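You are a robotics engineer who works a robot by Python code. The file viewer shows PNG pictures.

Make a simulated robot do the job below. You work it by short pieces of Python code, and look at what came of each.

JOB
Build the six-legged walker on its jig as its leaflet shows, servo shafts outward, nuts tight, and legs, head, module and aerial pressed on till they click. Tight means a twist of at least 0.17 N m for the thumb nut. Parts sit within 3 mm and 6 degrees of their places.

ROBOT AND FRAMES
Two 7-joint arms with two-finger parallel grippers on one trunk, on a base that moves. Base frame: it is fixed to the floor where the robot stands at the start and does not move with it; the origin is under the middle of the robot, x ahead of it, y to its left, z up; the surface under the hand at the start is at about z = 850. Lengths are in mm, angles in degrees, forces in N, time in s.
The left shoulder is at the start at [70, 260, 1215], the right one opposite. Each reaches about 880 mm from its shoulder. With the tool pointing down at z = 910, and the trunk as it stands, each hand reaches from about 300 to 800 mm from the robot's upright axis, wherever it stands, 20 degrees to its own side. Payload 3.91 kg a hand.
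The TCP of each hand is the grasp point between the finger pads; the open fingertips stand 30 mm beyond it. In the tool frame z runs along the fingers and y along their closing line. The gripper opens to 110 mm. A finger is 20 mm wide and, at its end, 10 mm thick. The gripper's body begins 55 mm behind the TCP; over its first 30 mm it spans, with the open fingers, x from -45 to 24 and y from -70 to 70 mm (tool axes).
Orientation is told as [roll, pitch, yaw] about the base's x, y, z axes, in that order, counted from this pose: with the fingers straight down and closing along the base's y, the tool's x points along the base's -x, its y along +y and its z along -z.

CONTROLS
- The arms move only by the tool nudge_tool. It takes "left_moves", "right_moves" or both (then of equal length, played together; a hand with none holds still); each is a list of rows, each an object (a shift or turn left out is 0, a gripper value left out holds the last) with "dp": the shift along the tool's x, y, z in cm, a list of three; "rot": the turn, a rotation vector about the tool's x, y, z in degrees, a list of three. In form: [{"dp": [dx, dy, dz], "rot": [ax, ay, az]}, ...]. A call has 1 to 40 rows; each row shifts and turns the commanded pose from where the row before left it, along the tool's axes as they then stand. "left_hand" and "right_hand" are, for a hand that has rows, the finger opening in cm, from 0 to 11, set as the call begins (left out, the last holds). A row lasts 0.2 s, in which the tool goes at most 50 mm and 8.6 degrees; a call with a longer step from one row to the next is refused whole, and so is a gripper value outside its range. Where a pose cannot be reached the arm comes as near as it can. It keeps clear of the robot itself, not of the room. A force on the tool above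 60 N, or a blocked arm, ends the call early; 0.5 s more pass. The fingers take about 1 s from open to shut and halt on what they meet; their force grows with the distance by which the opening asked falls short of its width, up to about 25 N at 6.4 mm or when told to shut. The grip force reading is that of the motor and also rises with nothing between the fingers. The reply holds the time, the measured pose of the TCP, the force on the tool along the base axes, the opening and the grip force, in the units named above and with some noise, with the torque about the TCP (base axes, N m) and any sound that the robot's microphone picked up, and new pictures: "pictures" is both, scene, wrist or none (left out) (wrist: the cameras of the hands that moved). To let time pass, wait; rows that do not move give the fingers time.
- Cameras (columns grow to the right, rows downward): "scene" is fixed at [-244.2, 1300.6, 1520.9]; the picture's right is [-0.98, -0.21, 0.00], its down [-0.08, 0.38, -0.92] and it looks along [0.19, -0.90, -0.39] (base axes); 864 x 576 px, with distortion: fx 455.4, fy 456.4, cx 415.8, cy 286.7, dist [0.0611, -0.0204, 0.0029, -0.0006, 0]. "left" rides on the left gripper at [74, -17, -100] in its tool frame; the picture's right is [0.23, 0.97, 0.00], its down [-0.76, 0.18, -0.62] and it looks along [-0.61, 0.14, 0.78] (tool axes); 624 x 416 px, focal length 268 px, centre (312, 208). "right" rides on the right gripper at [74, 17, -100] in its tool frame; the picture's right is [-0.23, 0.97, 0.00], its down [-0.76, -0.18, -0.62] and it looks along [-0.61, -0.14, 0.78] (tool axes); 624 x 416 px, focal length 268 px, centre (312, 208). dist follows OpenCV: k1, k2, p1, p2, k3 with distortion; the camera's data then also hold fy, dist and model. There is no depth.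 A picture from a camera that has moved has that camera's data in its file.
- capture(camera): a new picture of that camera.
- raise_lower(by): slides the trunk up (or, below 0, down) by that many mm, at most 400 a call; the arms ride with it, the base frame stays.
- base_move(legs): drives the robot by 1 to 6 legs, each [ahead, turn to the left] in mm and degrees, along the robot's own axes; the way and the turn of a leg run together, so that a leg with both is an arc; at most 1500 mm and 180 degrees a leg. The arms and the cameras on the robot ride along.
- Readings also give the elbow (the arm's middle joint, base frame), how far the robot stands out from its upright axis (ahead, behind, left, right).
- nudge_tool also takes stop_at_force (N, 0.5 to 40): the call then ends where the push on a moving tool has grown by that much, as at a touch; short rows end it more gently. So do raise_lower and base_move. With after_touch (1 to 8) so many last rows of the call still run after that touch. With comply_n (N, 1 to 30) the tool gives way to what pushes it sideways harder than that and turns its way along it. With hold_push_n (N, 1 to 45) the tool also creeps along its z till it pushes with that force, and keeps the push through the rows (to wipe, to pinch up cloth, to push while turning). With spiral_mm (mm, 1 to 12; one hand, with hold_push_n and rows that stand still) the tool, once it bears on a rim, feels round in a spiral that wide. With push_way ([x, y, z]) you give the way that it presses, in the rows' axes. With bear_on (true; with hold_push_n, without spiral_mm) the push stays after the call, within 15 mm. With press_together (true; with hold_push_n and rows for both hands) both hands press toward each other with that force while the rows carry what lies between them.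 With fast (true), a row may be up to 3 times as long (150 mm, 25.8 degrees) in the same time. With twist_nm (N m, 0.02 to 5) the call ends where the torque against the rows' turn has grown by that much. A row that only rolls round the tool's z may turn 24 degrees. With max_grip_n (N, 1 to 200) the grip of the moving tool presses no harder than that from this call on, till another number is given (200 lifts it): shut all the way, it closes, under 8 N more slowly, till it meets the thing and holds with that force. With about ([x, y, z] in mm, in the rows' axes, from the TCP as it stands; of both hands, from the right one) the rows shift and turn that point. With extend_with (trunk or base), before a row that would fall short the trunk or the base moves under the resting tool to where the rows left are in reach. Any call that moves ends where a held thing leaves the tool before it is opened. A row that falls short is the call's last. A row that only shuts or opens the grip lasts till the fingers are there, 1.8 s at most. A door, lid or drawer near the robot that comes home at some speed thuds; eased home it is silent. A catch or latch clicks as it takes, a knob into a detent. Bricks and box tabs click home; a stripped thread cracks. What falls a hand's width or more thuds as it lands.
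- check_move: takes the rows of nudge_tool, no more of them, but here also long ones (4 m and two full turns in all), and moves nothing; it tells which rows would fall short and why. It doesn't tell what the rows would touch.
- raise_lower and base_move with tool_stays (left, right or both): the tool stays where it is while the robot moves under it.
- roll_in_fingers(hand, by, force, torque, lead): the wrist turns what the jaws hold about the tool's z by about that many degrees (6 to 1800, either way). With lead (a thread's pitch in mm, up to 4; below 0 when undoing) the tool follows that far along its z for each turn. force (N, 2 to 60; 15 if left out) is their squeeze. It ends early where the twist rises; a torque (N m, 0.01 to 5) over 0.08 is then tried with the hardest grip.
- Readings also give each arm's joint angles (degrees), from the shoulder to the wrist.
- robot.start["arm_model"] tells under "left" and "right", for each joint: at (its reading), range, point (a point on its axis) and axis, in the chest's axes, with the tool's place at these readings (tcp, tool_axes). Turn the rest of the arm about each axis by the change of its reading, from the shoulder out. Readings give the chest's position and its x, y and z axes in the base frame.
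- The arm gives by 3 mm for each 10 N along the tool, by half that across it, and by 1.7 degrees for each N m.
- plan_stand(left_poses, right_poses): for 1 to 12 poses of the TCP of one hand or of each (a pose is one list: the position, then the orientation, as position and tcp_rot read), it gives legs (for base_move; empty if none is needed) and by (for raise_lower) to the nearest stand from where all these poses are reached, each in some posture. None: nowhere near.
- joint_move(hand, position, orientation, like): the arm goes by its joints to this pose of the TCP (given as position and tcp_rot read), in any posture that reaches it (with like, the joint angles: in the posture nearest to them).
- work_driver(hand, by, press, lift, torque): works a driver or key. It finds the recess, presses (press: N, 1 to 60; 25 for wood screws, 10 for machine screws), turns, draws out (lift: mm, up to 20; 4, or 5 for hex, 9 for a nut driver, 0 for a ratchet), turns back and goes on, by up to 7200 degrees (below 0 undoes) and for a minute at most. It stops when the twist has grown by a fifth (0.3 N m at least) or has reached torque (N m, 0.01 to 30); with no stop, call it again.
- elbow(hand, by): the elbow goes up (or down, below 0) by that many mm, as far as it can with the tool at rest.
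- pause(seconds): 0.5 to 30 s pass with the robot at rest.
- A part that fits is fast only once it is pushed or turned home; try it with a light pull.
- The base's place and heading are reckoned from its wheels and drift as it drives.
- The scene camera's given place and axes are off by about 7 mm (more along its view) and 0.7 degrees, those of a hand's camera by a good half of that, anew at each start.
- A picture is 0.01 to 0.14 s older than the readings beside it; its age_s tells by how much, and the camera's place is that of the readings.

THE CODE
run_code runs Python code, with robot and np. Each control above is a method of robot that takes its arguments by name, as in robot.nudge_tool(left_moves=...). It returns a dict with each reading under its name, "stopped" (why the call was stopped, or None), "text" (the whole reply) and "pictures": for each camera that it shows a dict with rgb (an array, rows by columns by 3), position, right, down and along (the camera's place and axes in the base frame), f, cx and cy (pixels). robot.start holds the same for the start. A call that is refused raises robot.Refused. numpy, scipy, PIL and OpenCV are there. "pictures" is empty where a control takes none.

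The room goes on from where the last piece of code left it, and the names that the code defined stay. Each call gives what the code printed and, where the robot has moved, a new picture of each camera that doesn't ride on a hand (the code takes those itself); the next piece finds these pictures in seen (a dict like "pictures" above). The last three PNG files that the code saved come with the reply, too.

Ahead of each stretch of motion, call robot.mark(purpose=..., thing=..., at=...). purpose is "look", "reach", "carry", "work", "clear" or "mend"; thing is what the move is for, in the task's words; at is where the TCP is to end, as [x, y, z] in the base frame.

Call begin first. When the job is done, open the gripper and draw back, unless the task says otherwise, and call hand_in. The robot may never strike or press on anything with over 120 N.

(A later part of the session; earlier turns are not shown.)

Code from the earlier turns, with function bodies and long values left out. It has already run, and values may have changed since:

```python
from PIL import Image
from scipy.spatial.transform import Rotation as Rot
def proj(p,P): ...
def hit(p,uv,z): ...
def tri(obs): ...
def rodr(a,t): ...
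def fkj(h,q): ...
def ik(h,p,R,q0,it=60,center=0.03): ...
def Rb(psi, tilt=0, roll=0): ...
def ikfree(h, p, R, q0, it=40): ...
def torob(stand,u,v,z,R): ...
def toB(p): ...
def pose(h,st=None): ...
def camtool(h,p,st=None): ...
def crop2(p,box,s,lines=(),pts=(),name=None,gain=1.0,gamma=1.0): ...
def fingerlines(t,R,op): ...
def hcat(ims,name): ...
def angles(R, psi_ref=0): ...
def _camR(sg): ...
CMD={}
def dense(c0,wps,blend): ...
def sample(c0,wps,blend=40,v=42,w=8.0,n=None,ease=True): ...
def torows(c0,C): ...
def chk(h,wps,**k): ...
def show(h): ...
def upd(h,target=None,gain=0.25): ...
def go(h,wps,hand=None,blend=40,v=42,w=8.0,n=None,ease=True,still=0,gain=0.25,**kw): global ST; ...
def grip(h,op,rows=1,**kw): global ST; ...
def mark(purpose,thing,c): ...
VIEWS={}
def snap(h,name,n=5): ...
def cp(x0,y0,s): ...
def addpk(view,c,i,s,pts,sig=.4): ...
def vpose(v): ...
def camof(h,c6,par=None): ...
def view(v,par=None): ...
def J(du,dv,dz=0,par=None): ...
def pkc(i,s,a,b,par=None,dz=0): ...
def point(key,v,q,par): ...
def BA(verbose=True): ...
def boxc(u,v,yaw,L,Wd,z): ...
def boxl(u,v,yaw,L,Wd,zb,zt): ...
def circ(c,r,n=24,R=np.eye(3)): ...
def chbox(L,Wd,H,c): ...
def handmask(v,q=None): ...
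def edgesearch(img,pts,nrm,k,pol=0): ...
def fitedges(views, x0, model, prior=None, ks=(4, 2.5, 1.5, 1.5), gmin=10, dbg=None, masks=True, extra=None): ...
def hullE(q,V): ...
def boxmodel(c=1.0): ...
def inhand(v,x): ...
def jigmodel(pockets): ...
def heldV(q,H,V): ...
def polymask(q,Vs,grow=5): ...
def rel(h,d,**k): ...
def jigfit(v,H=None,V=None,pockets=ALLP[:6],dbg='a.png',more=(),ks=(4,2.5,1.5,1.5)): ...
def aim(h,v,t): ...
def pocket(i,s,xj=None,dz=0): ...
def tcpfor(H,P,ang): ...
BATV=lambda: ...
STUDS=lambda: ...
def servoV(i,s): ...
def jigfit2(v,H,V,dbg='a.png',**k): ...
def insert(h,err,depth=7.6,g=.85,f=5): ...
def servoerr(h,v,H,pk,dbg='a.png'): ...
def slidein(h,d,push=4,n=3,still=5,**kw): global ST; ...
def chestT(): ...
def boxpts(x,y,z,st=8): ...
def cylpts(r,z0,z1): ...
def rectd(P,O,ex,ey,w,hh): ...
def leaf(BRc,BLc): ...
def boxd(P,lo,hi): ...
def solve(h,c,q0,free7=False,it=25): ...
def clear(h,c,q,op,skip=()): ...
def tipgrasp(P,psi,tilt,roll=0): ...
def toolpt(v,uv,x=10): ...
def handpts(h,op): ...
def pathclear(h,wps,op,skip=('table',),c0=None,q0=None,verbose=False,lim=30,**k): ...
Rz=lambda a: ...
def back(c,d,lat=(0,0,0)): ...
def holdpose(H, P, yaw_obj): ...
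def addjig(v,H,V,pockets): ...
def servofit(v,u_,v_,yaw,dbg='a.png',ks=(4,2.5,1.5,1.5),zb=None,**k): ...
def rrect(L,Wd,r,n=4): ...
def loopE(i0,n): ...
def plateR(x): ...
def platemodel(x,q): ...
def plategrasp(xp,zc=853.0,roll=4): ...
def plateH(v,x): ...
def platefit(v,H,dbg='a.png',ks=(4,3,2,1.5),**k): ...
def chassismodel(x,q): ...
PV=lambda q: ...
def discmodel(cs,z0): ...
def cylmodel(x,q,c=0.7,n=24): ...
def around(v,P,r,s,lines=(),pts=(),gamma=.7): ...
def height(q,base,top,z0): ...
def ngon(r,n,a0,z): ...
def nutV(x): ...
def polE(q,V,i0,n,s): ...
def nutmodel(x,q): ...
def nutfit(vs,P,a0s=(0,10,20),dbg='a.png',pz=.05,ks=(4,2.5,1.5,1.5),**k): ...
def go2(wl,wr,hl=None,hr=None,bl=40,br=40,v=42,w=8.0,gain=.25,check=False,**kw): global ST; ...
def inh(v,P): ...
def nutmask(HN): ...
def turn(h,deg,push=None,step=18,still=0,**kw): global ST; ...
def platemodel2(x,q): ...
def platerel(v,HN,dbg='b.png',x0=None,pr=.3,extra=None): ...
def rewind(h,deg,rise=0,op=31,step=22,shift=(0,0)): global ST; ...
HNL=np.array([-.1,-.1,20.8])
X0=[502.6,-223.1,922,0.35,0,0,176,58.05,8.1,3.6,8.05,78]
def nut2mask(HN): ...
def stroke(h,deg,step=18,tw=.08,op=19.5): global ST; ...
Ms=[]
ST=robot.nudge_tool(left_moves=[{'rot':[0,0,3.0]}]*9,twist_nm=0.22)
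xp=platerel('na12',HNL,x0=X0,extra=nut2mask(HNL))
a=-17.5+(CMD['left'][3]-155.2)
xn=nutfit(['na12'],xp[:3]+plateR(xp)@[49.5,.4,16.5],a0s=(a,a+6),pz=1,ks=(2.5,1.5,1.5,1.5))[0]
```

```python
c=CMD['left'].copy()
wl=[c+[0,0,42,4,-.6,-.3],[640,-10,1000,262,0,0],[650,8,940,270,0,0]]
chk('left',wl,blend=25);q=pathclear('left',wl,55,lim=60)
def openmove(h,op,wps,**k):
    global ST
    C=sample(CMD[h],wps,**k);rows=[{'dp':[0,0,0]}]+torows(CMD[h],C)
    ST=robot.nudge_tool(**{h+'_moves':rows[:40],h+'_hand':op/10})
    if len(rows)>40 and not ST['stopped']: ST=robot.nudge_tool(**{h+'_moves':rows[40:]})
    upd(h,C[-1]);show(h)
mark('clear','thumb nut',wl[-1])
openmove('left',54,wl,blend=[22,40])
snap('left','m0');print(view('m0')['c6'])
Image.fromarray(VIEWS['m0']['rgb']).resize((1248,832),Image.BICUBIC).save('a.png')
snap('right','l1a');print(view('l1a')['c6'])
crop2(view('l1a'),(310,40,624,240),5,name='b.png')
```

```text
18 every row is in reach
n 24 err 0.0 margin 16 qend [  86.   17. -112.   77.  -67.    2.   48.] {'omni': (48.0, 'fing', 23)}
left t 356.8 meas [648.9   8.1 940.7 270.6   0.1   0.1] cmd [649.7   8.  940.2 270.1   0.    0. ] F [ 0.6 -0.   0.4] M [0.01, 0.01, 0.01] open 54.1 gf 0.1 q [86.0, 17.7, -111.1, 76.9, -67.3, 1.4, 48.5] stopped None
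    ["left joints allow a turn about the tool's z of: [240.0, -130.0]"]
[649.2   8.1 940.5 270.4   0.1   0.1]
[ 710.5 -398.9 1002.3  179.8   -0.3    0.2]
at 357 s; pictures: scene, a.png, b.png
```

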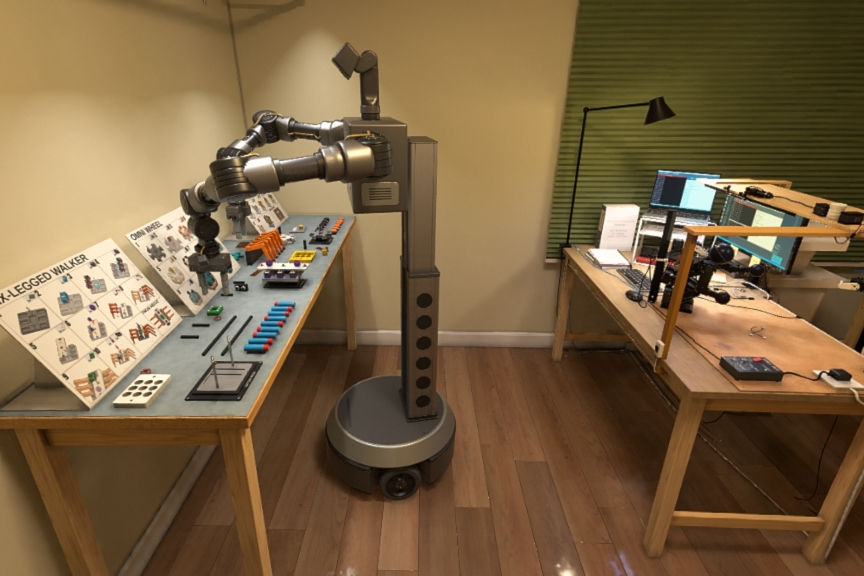

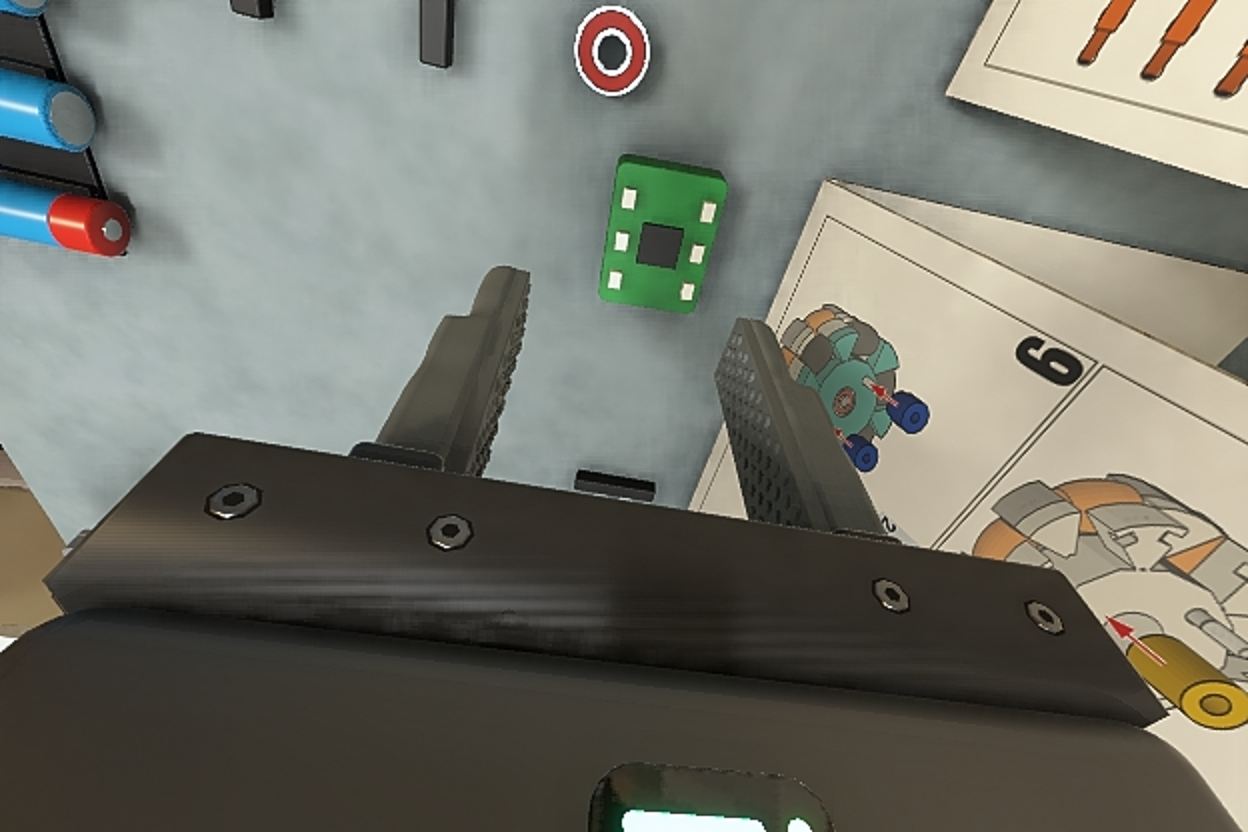

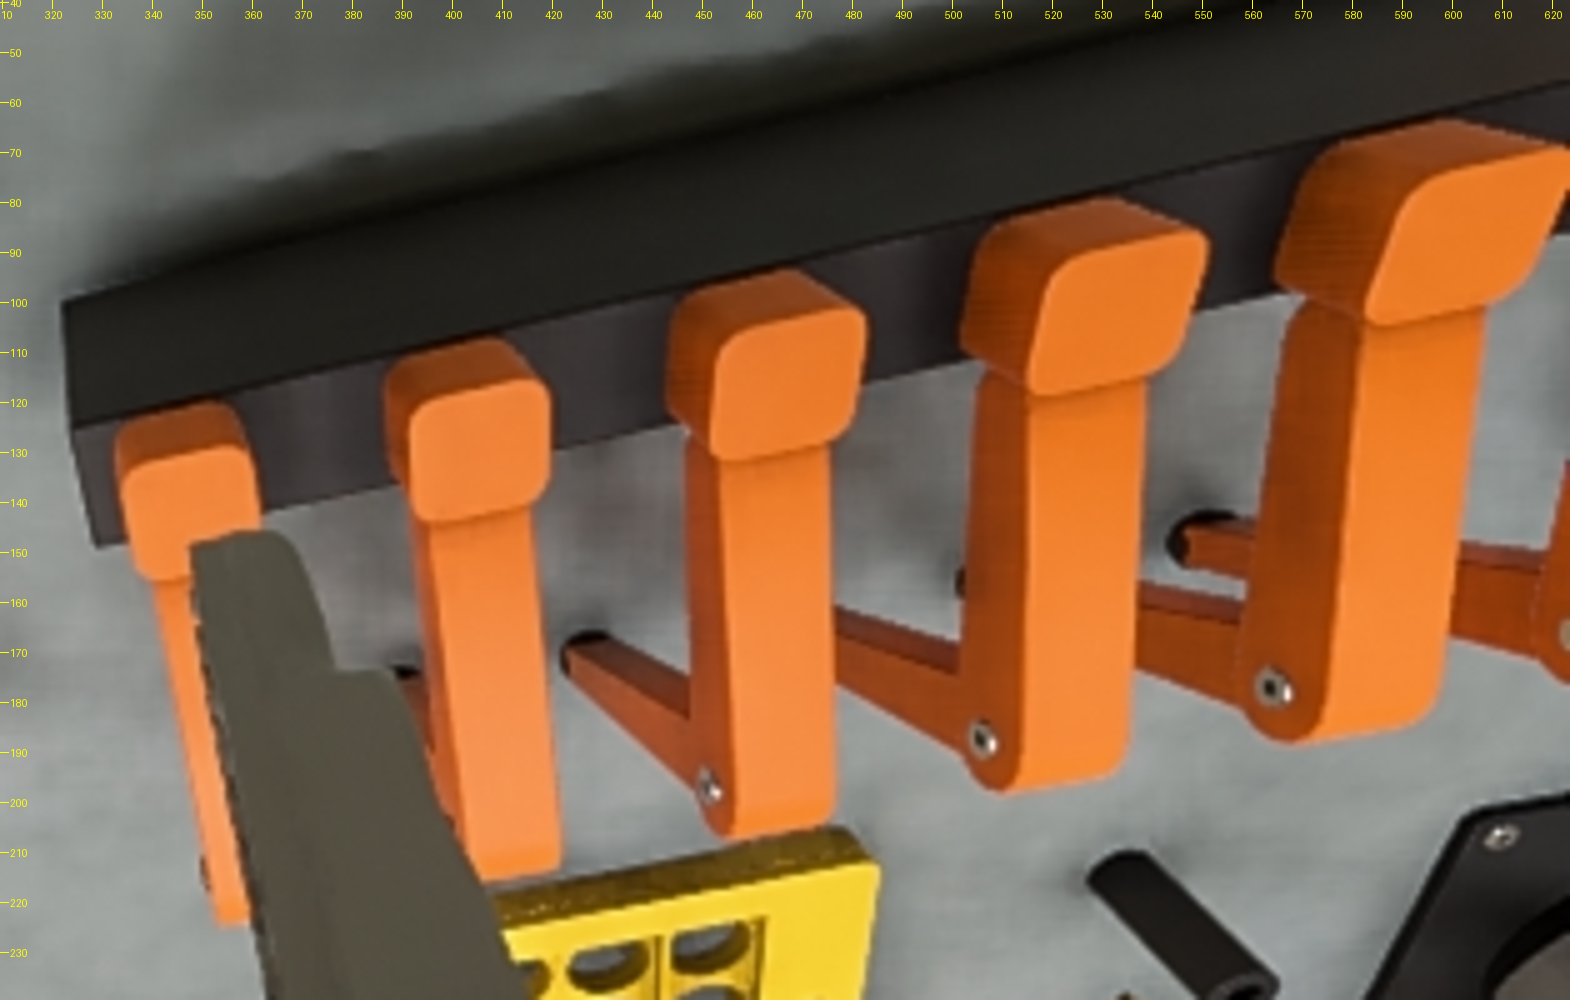

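```python
q=view('l1a');c=cp(310,40,5)
print('rack',height(q,c(62,303),c(72,429),851.0))
P,h,_=height(q,c(62,303),c(72,429),851.0);ZR=851+h
print(hit(q,c(96,547),ZR),hit(q,c(1570,82),ZR))
ims=[around('R1',(660,-520,920),100,5),around('nb6',(660,-440,920),90,5)]
hcat(ims,'a.png')
ims=[around('na4',(660,-430,900),100,5),around('s3a',(710,-430,920),80,5)]
hcat(ims,'b.png')
```

```text
rack (array([ 710., -407.,  851.]), np.float64(39.9), np.float64(9.44))
[ 681.9 -406.   890.9] [ 704.2 -611.9  890.9]
R1 (255, -60, 455, 139) 5
nb6 (-36, 207, 143, 387) 5
na4 (15, 160, 215, 360) 5
s3a (515, 15, 675, 175) 5
at 357 s; pictures: a.png, b.png
```

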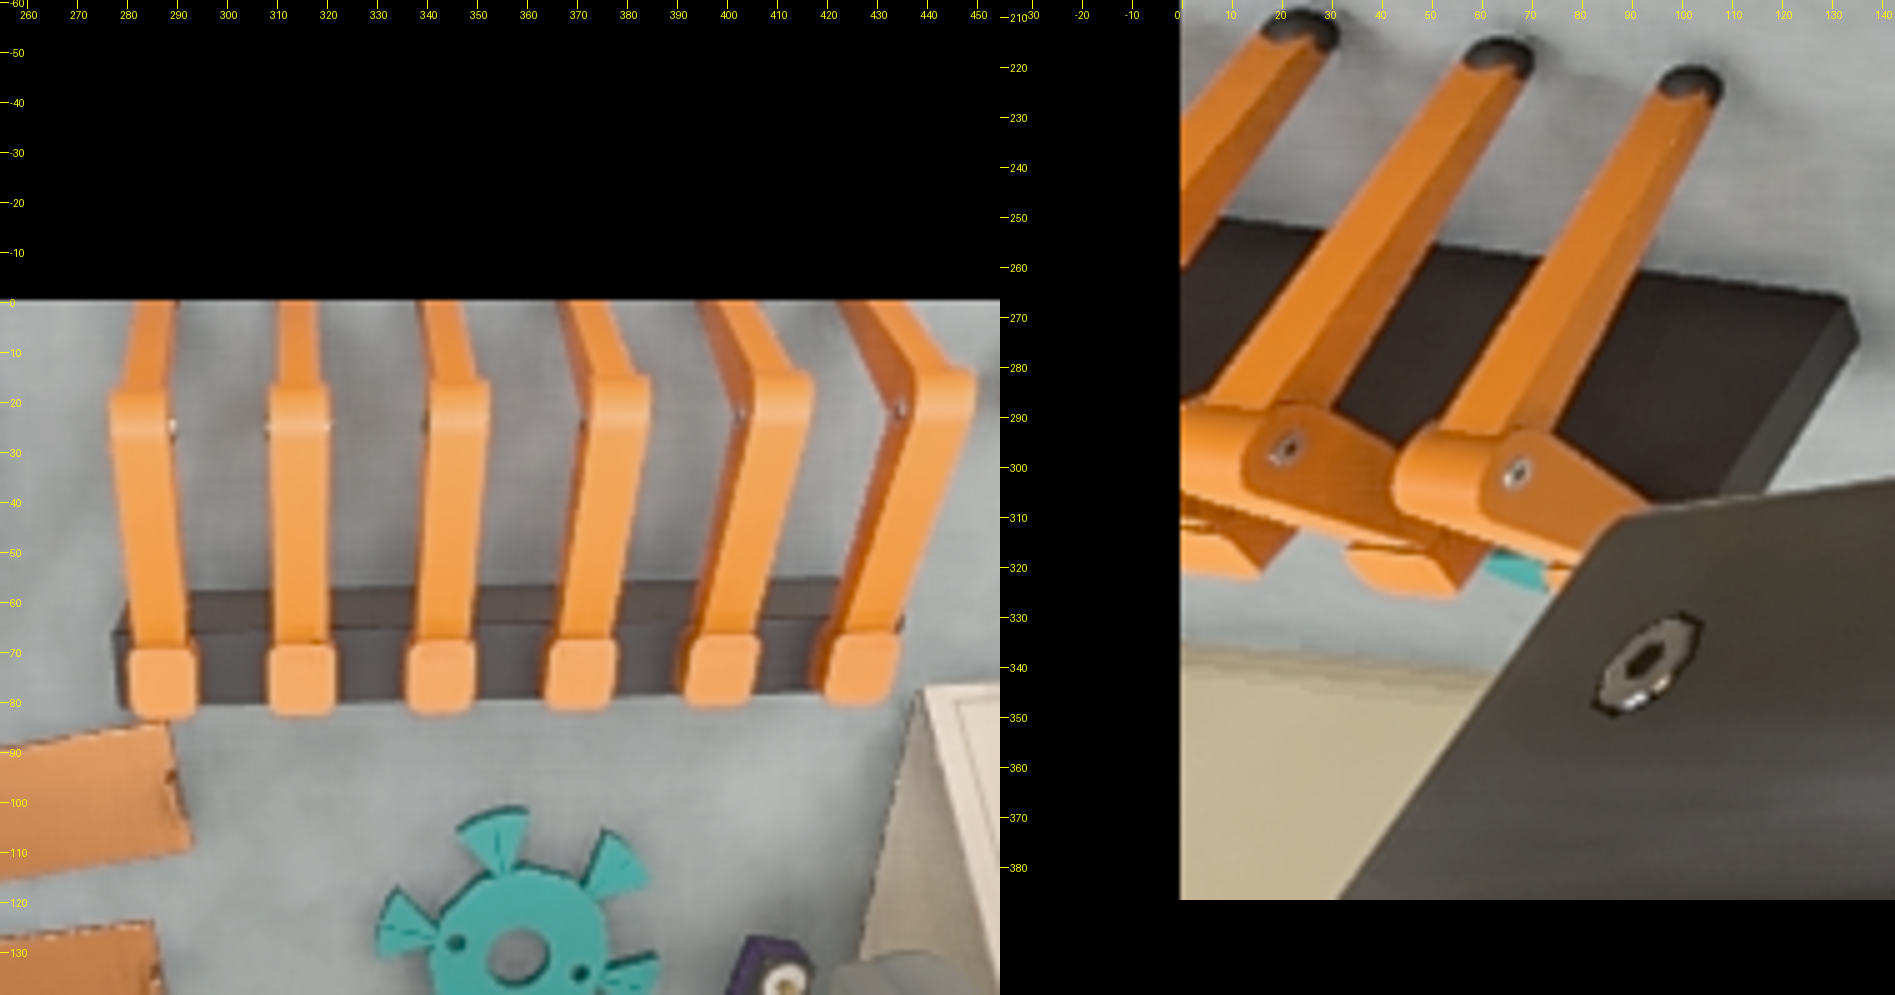

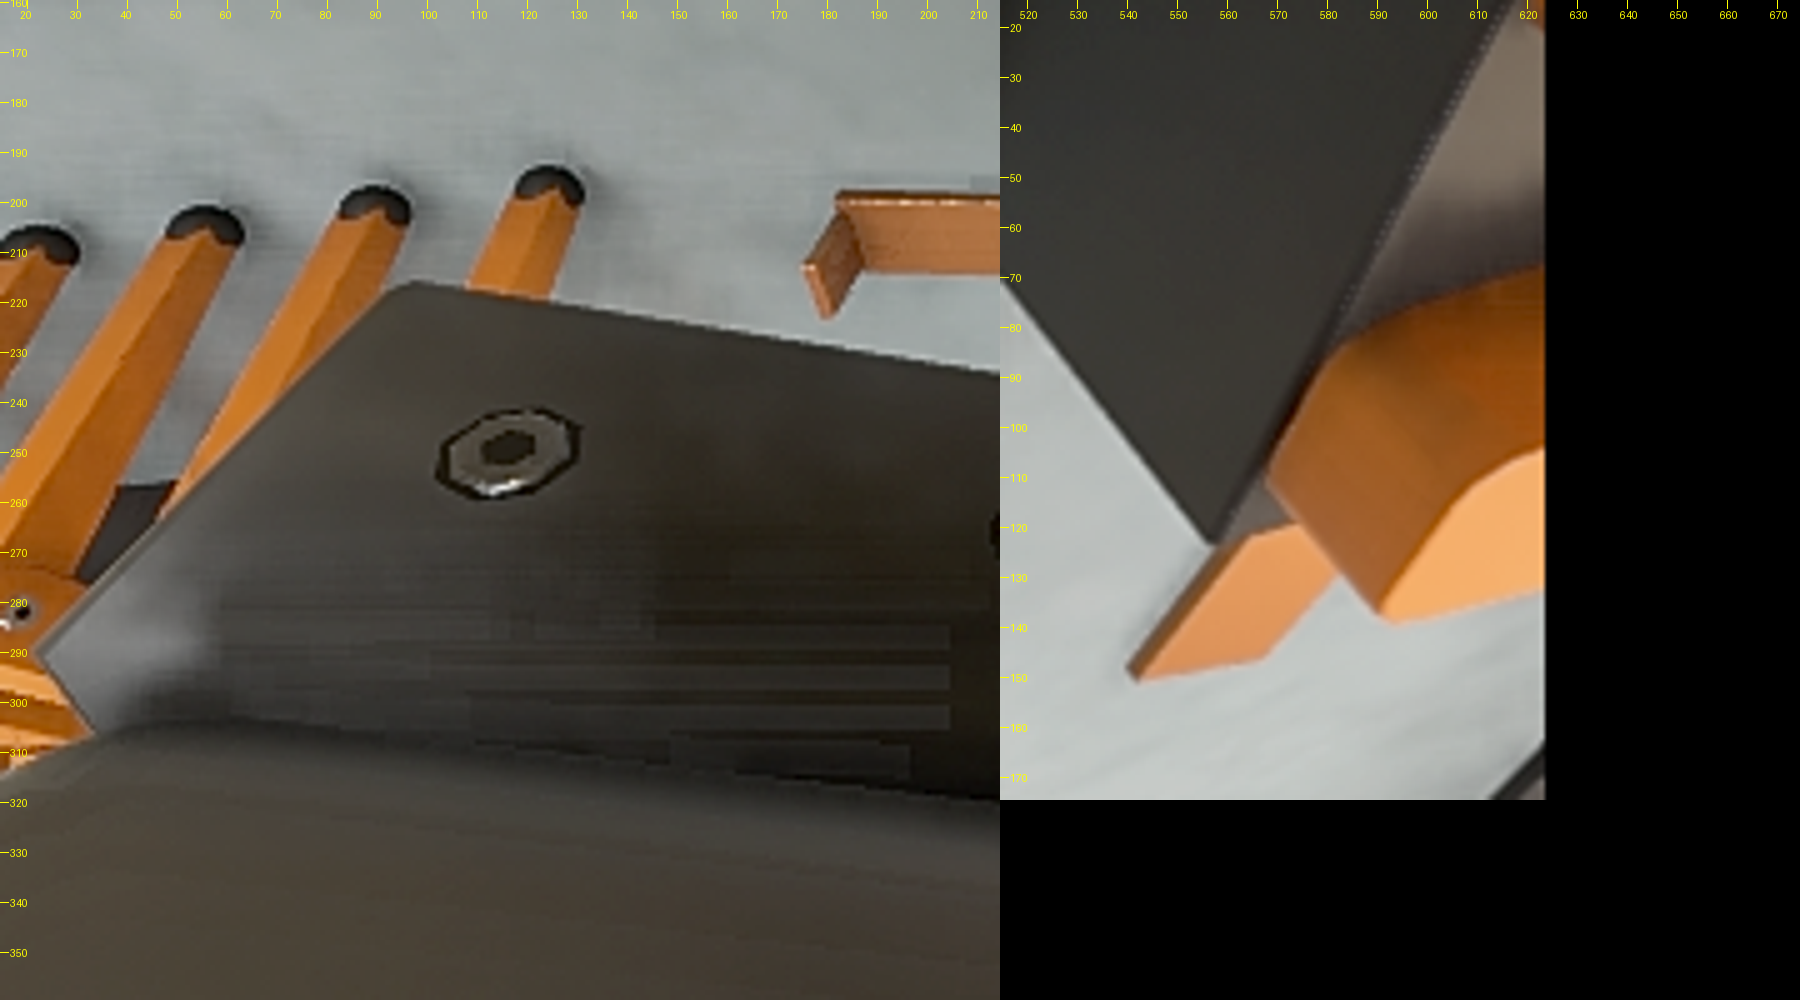

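```python
def height(q,base,top,z0):
    P=hit(q,base,z0);hs=np.arange(0,120,.1);e=[np.linalg.norm(proj(q,P+[0,0,h])-top) for h in hs];i=np.argmin(e);return P.round(1),hs[i].round(1),round(e[i],2)
q=view('l1a');c=cp(310,40,5);r1=view('R1');c1=cp(255,-60,5)
print('rack',height(q,c(62,303),c(72,429),851.0))
for a,b in zip([(190,512),(480,449),(790,379),(1117,310),(1470,237)],[(863,667),(723,671),(581,674),(441,677),(302,680)]):
    print(tri([(q,c(*a)),(r1,c1(*b))]))
def legV(x):
    L,Wd,H,r,fw,kx,kz,kr=x[6:14]
    T=rrect(L,Wd,r,3);n=len(T)
    a=np.arctan2(kz-(-H/2),kx)   # rough femur slope
    return T,n
```

```text
rack (array([ 710., -407.,  851.]), np.float64(59.0), np.float64(0.03))
(array([ 700.4, -420.6,  925.2]), [array([-0.7,  0.7]), array([-0.5,  0.3])])
(array([ 700.9, -458.8,  926.2]), [array([-1.1,  1.1]), array([-0.6,  0.4])])
(array([ 701.3, -497.3,  926.1]), [array([-1.4,  1.4]), array([-0.6,  0.6])])
(array([ 701.5, -535.3,  926.3]), [array([-1.5,  1.3]), array([-0.5,  0.6])])
(array([ 701.6, -573.1,  927. ]), [array([-1.7,  1.4]), array([-0.4,  0.6])])
at 357 s; pictures: none, as the robot has not moved
```

```python
def legR(x): return Rot.from_euler('ZYX',x[3:6],degrees=True).as_matrix()
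def legpts(s):
    L,Wd,H,r,fw,z1,z2=s
    T=rrect(L,Wd,r,3)
    F=np.array([[14,fw/2,z1],[48,fw/2,z2],[14,-fw/2,z1],[48,-fw/2,z2]])
    return np.vstack([T,T-[0,0,H],F])
def legmodel(x,q):
    V=legpts(x[6:13])@legR(x).T+x[:3]
    if q is None:return V,None
    R=legR(x);cl=R.T@(q['position']-x[:3]);P=legpts(x[6:13]);n=16
    E=[]
    for a,b in hullE(q,V[:32]):
        m=(P[a]+P[b])/2
        if m[0]>x[6]/2-x[9]*.7: continue
        E.append((int(a),int(b)))
    have={frozenset(e) for e in E}
    for a,b in loopE(0,n):
        m=(P[a]+P[b])/2
        if frozenset((a,b)) not in have and m[0]<x[6]/2+1:E.append((a,b))
    E+=[(32,33),(34,35)]
    return V,E
LS=[18,18,16,4,14,-2,10]
for i in (1,2,3):
    x=fitedges(['l1a'],np.r_[701+.3*i,-420.6-38.1*i,926,180,0,0,LS],legmodel,[5,5,.02,.3,.02,.02,3,3,3,2,3,5,10],dbg='abc'[i-1]+'.png',ks=(5,3,2,1.5))
```

```text
fit [700.86, -459.56, 926.0, 180.0, 0.0, 0.0, 17.61, 18.03, 16.03, 3.82, 13.5, 0.45, 13.2] n 116 med 0.05
fit [701.08, -497.83, 926.0, 180.02, 0.0, 0.0, 17.73, 17.97, 15.65, 3.64, 13.73, 0.04, 12.21] n 148 med 0.07
fit [701.28, -536.15, 926.0, 180.05, 0.0, 0.0, 17.78, 18.02, 15.68, 3.54, 13.82, 0.2, 12.03] n 161 med 0.08
at 357 s; pictures: a.png, b.png, c.png
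```

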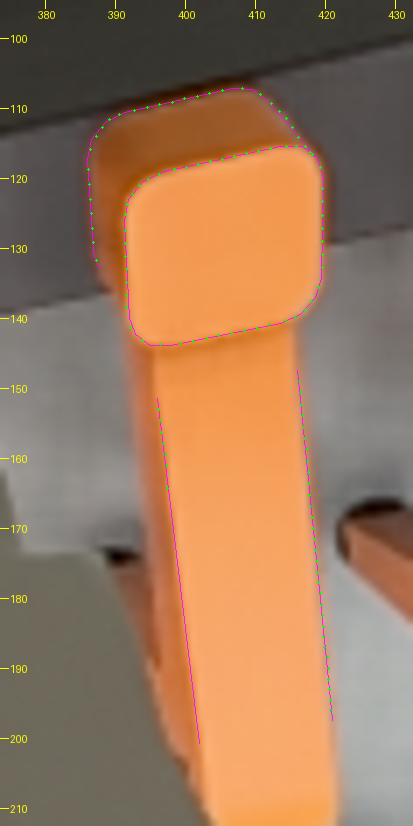

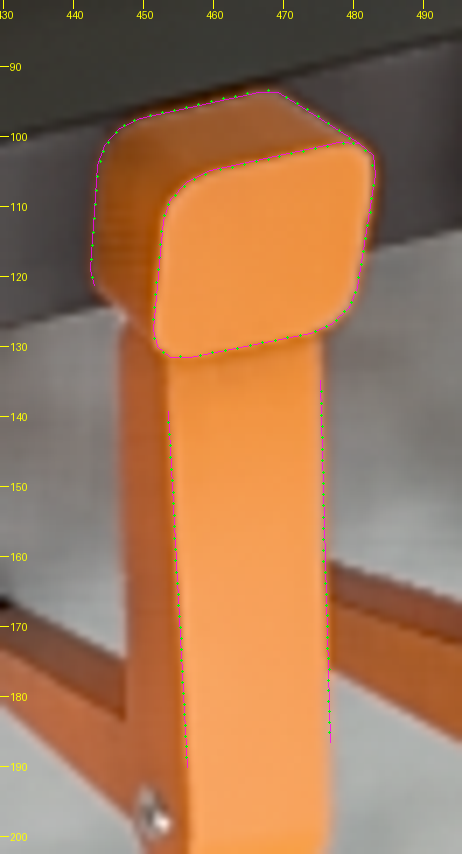

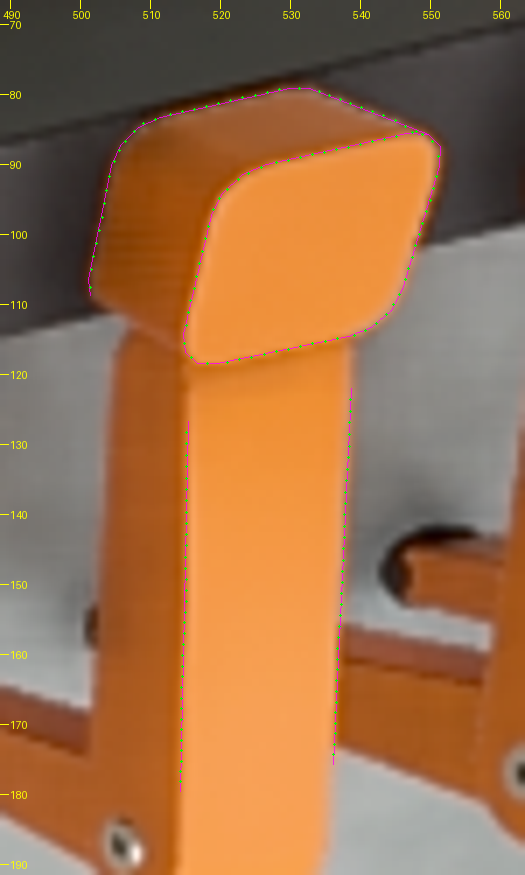

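```python
LS=np.array([17.9,18,15.8,3.65,13.8,0.2,12.2])
def legfit(v,P,yaw=180.3,dbg='a.png',pz=.7,pr=.5,ks=(4,3,2,1.5),e=(0,0),**k):
    return fitedges([v],np.r_[P,yaw,e,LS],legmodel,[5,5,pz,3,pr,pr,.02,.02,.02,.02,.05,.05,.05],dbg=dbg,ks=ks,**k)
x=legfit('l1a',[701.3,-459,927],pz=3)
x=legfit('l1a',[701.3,-497,927],pz=3)
HUB=[np.array([701.1+.21*i,-421.1-38.1*i,927]) for i in range(6)]
t=aim('right','l1a',np.r_[HUB[0]+[0,0,18.5],180.3,0,0]);print(t)
mark('reach','left leg',t)
go('right',[back(t,32),back(t,19)],hand=26,blend=12,v=20)
snap('right','l1b');print(view('l1b')['c6'])
x=legfit('l1b',HUB[0],pz=2)
x2=legfit('l1b',HUB[1],pz=2,dbg='b.png')
```

```text
fit [700.23, -459.85, 924.73, 180.3, 0.44, 0.0, 17.9, 18.0, 15.8, 3.65, 13.79, 0.2, 12.2] n 112 med 0.06
fit [700.54, -498.28, 924.97, 180.29, 0.44, 0.33, 17.9, 18.0, 15.8, 3.65, 13.8, 0.2, 12.2] n 147 med 0.05
[ 702.3 -420.5  943.6  180.4    0.1   -0. ]
right t 358.0 meas [ 701.9 -421.1  963.4  180.3   -0.4    0.3] cmd [ 702.3 -420.7  962.8  180.4   -0.     0. ] F [-0.6  0.4 -0.4] M [0.0, -0.03, -0.03] open 26.5 gf 0.1 q [94.2, 29.1, -121.0, 94.2, -60.6, 1.3, -13.6] stopped None
    ["right joints allow a turn about the tool's z of: [190.0, -160.0]"]
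[ 701.5 -421.2  963.3  180.3   -0.3    0.2]
fit [699.54, -421.3, 924.78, 179.92, 1.24, 0.21, 17.9, 18.01, 15.8, 3.65, 13.78, 0.2, 12.2] n 163 med 0.13
fit [700.13, -459.53, 925.45, 180.59, 0.77, 0.08, 17.9, 18.0, 15.8, 3.65, 13.8, 0.2, 12.2] n 116 med 0.1
at 358 s; pictures: scene, a.png, b.png
```

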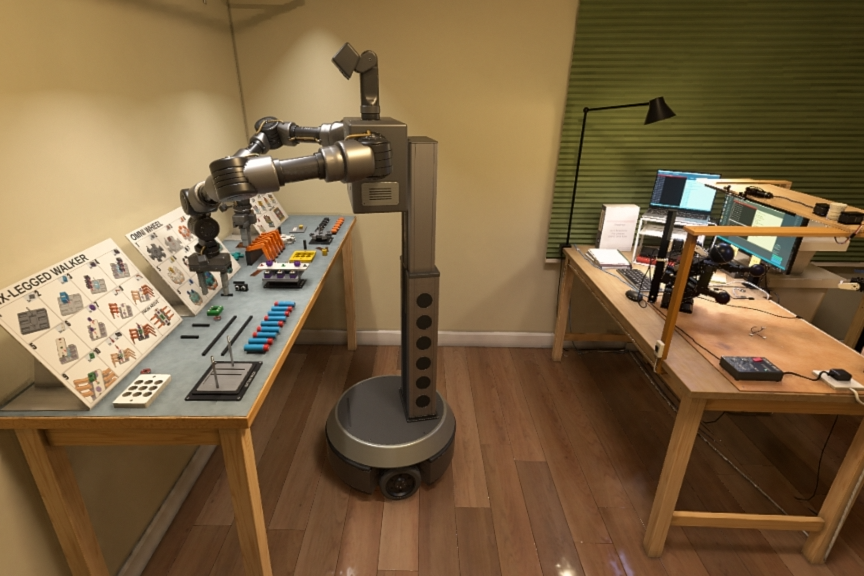

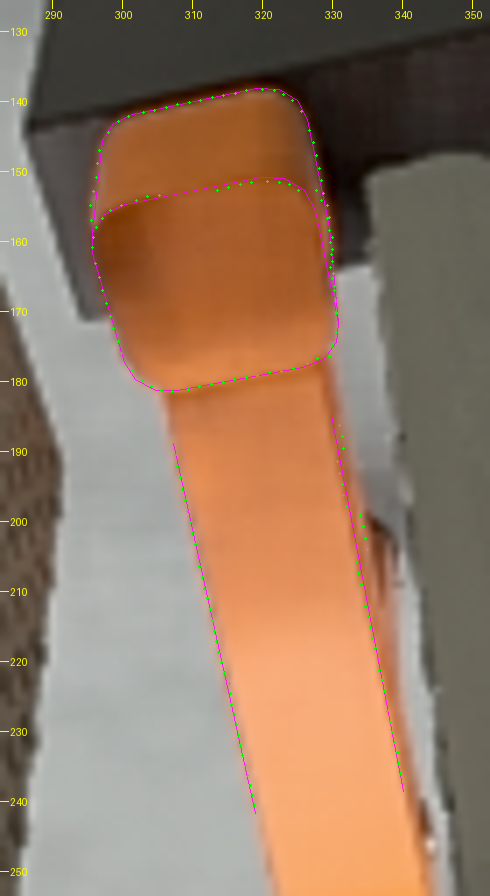

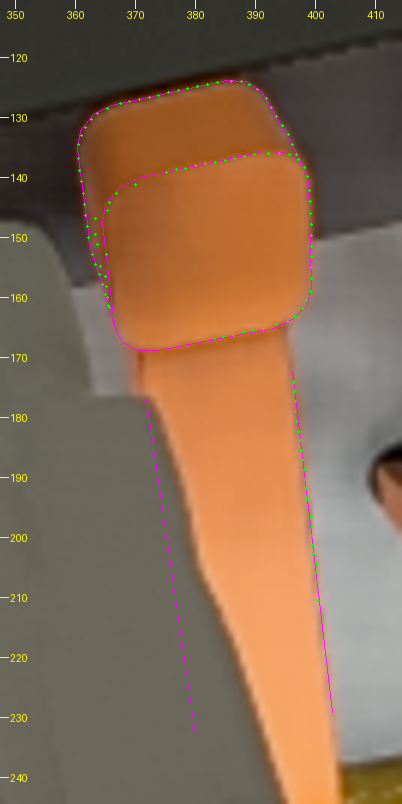

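```python
x=fitedges(['l1b'],np.r_[700.4,-421.2,926.3,180.3,0,0,LS],legmodel,[5,5,.02,.3,.02,.02,3,3,3,2,3,1,1],ks=(4,3,2,1.5));LS1=x[6:13].copy()
t=aim('right','l1b',[x[0],x[1],944.6,180.3,0,0]);print(t)
go('right',[t],v=8,stop_at_force=6,gain=0)
if not ST['stopped']:
    grip('right',0)
snap('right','l1c');print(view('l1c')['c6'])
LS=LS1
x=legfit('l1c',[700.4,-421.2,926.3],pz=.7);print(inh('l1c',x))
```

```text
fit [700.48, -421.45, 926.3, 180.16, 0.0, -0.0, 17.46, 18.18, 16.22, 4.22, 13.32, 2.09, 12.25] n 160 med 0.11
[ 701.2 -421.   944.1  180.4    0.1   -0.1]
right t 359.4 meas [ 699.1 -421.7  945.1  180.4   -0.4    0.3] cmd [ 701.2 -421.   944.1  180.4    0.1   -0.1] F [-0.5  0.8  0.1] M [-0.01, 0.01, 0.0] open 26.5 gf 0.1 q [92.0, 28.8, -121.3, 92.9, -59.4, 0.0, -14.4] stopped None
    ["right joints allow a turn about the tool's z of: [190.0, -160.0]"]
right t 359.9 meas [ 699.  -421.5  945.   180.4    0.1    0.2] cmd [ 701.2 -421.   944.1  180.4    0.1   -0.1] F [0.3 0.5 0.9] M [0.02, -0.01, -0.02] open 17.2 gf 25.1 q [92.0, 28.7, -121.3, 92.5, -59.5, 0.6, -14.6] stopped None
    ["right joints allow a turn about the tool's z of: [190.0, -160.0]"]
[ 699.9 -421.6  944.3  180.3    0.1    0.1]
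fit [702.86, -422.07, 929.94, 181.36, -1.16, 0.01, 17.46, 18.18, 16.22, 4.23, 13.31, 2.09, 12.25] n 67 med 0.13
[ 3.   0.5 14.4]
at 360 s; pictures: scene, a.png
```

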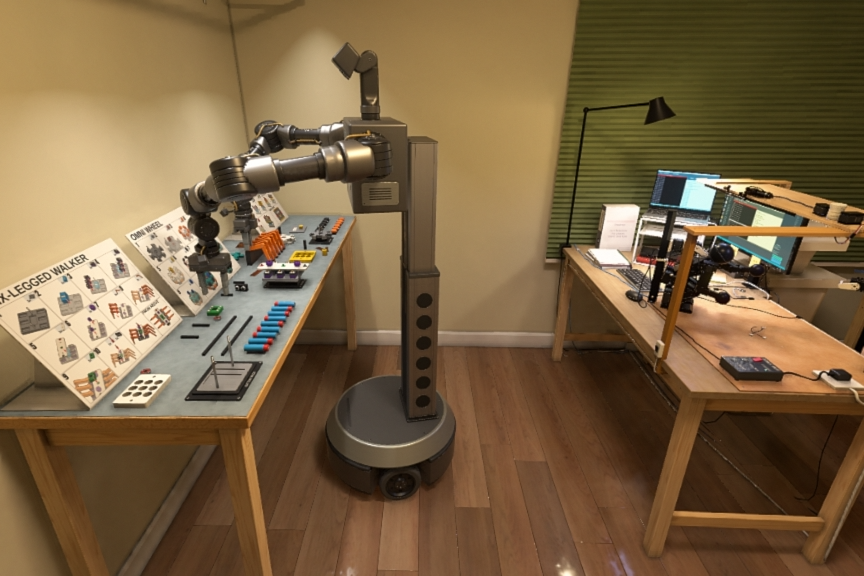

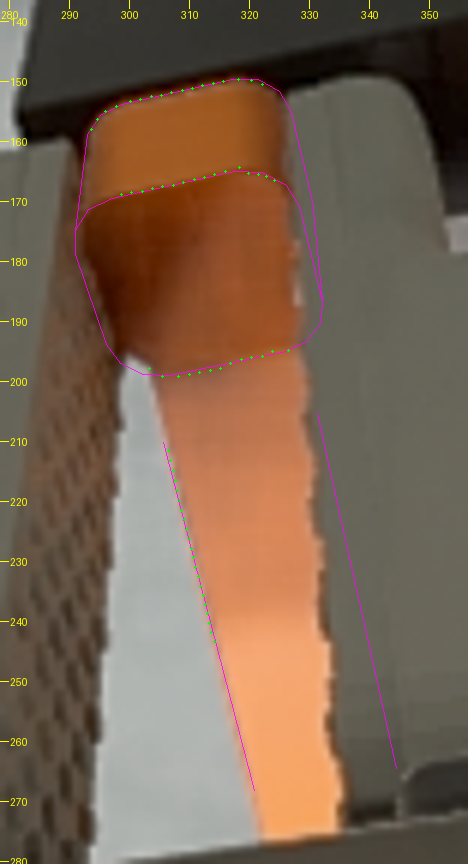

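```python
LS=np.array([17.75,18,16,3.7,13.7,0.6,12.2])
x2=legfit('l1c',HUB[1]-[.5,0,.7],pz=.02,pr=.05,dbg='b.png');x2=legfit('l1c',HUB[1]-[.5,0,.7],pz=3,pr=.05,dbg='b.png')
x2=legfit('l1b',HUB[1]-[.5,0,.7],pz=.02,pr=.05,dbg=None);x2=legfit('l1b',HUB[1]-[.5,0,.7],pz=3,pr=.05,dbg=None)
def legin(v,zin,x0=0,dbg='a.png',pr=.5,pz=.02):
    c6=view(v)['c6'];R=Rb(*c6[3:]);P=c6[:3]+R@[x0,0,zin]
    x=legfit(v,P,yaw=c6[3],pz=pz,pr=pr,dbg=dbg);H=inh(v,x);Hb=inh(v,x[:3]+legR(x)@[0,0,-16]);print('top',H.round(2).tolist(),'bottom',Hb.round(2).tolist(),'dyaw',round(x[3]-c6[3],2),'pitch',x[4].round(2));return Hb
HB=legin('l1c',18.0)
def shaft(i,s): return J(45*i,48*s)[:2]
c=CMD['right'].copy();S=shaft(-1,1)
wr=[c+[0,0,110,0,0,0],[S[0]+15,S[1]-10,1055,95,0,0],[S[0],S[1],1000,90.3,0,0],[S[0],S[1],976,90.3,0,0]]
chk('right',wr,blend=[60,45,10]);q=pathclear('right',wr,18)
```

```text
fit [701.03, -459.18, 926.3, 180.21, 0.01, 0.0, 17.76, 17.99, 16.0, 3.7, 13.7, 0.6, 12.2] n 118 med 0.19
fit [701.49, -459.0, 927.18, 180.15, 0.0, 0.01, 17.76, 17.99, 16.0, 3.7, 13.7, 0.6, 12.2] n 118 med 0.19
fit [700.62, -459.41, 926.3, 180.35, 0.01, 0.01, 17.74, 18.0, 16.0, 3.7, 13.7, 0.6, 12.2] n 115 med 0.12
fit [700.33, -459.52, 925.7, 180.37, 0.01, 0.0, 17.75, 18.0, 16.0, 3.7, 13.7, 0.6, 12.2] n 115 med 0.11
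fit [700.77, -421.58, 926.32, 180.77, -0.28, 0.04, 17.76, 18.0, 16.0, 3.7, 13.7, 0.6, 12.2] n 69 med 0.11
top [0.88, -0.01, 18.0] bottom [0.83, 0.02, 34.0] dyaw 0.43 pitch -0.28
17 every row is in reach
n 36 err 0.0 margin 12 qend [  91.  -11. -112.  108.  -68.   -6.  130.] {'rack': (0.0, 'fing', 0)}
at 360 s; pictures: scene, b.png, a.png
```

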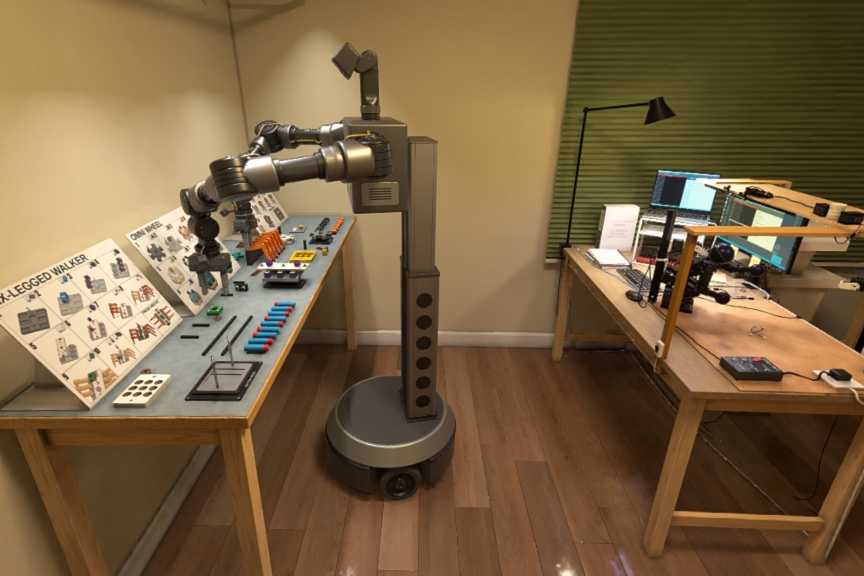

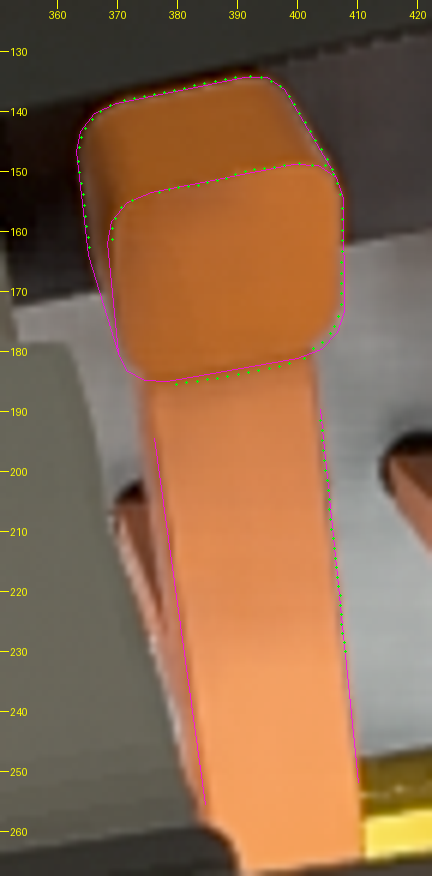

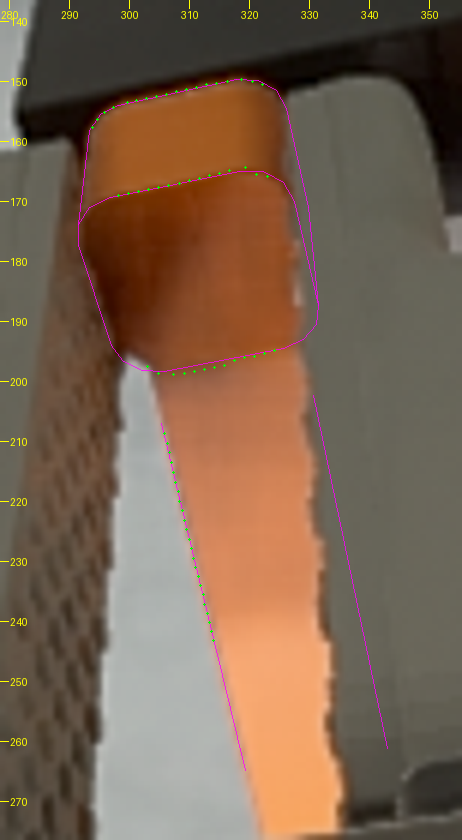

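```python
mark('carry','left leg',[S[0],S[1],975])
rel('right',[0,0,16],v=6,ease=False)
snap('right','l1d');print(view('l1d')['c6'])
HB=legin('l1d',18.0)
hcat([crop2(view(v),(260,100,400,290),5,gamma=.7) for v in('l1c','l1d')],'b.png')
```

```text
right t 360.8 meas [ 700.  -421.4  961.5  180.3    0.1    0.2] cmd [ 700.9 -421.1  960.4  180.3    0.1   -0. ] F [ 0.7 -0.8  0.4] M [0.0, -0.04, 0.0] open 17.2 gf 25.1 q [93.8, 29.2, -120.6, 93.9, -61.0, 1.5, -13.9] stopped None
    ["right joints allow a turn about the tool's z of: [190.0, -160.0]"]
[ 699.9 -421.3  960.7  180.3    0.1    0.1]
fit [700.77, -421.25, 942.75, 180.84, -0.34, 0.06, 17.76, 18.0, 16.0, 3.7, 13.7, 0.6, 12.2] n 69 med 0.11
top [0.87, -0.05, 18.0] bottom [0.8, 0.01, 34.0] dyaw 0.5 pitch -0.34
at 361 s; pictures: scene, a.png, b.png
```

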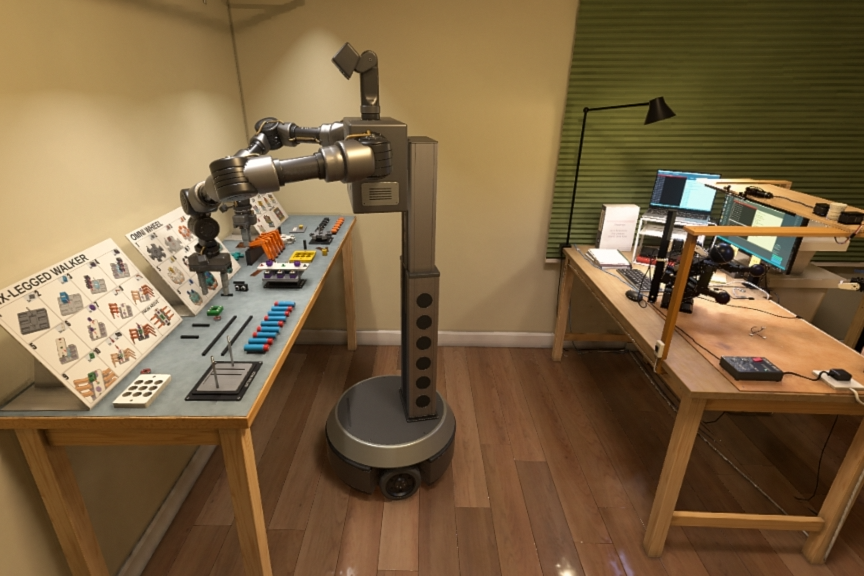

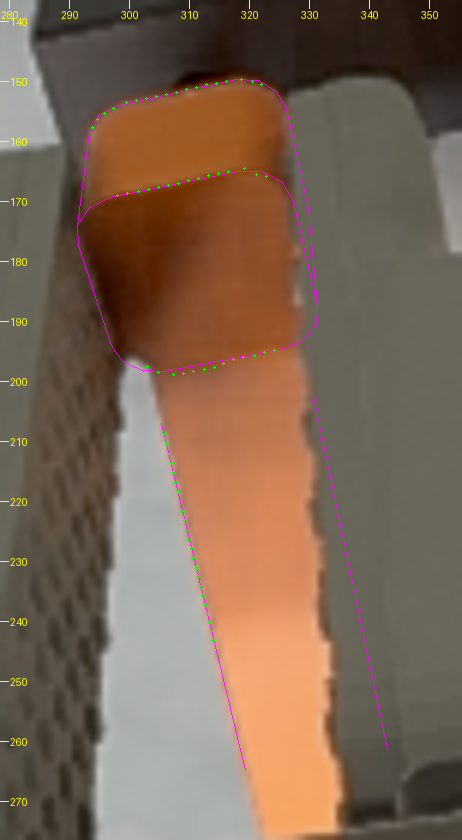

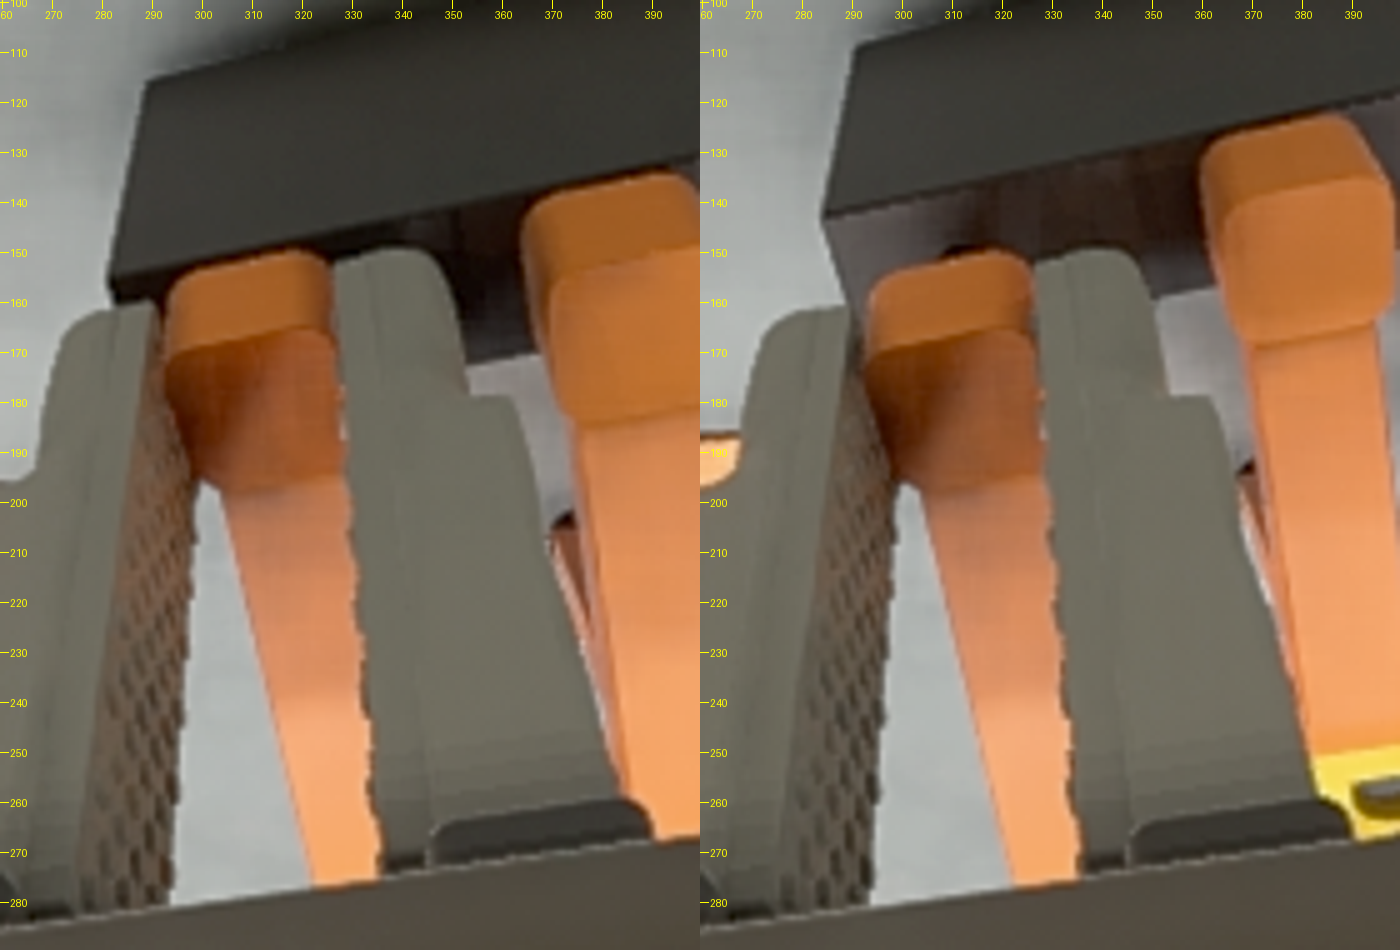

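```python
c=CMD['right'].copy();S=shaft(-1,1)
wr=[np.r_[c[:2],1055,c[3:]],[S[0]+12,S[1]-8,1052,95,0,0],[S[0],S[1]+.8,1000,90.1,0,0],[S[0],S[1]+.8,977,90.1,0,0]]
go('right',wr,blend=[60,45,10])
snap('right','l1e');print(view('l1e')['c6'])
HB=legin('l1e',18.0)
Image.fromarray(VIEWS['l1e']['rgb']).resize((1248,832),Image.BICUBIC).save('b.png')
around('l1e',np.r_[S,920],45,10).save('c.png')
```

```text
right t 364.7 meas [ 455.9 -174.1  979.1   90.1    0.3    0.3] cmd [ 456.8 -174.1  977.5   90.1    0.1    0.1] F [-0.8  0.1 -0.4] M [-0.03, 0.02, -0.01] open 17.2 gf 25.1 q [92.4, -11.6, -112.5, 108.6, -67.4, -5.3, 130.7] stopped None
    ["right joints allow a turn about the tool's z of: [40.0, -250.0]"]
[ 455.9 -173.6  978.7   90.1    0.2    0.2]
fit [455.65, -174.3, 960.68, 89.77, 0.02, -0.03, 17.75, 18.0, 16.0, 3.7, 13.7, 0.6, 12.2] n 63 med 0.1
top [0.77, 0.3, 18.0] bottom [0.84, 0.36, 34.0] dyaw -0.36 pitch 0.02
l1e (265, 100, 355, 190) 10
at 365 s; pictures: scene, a.png, b.png, c.png
```

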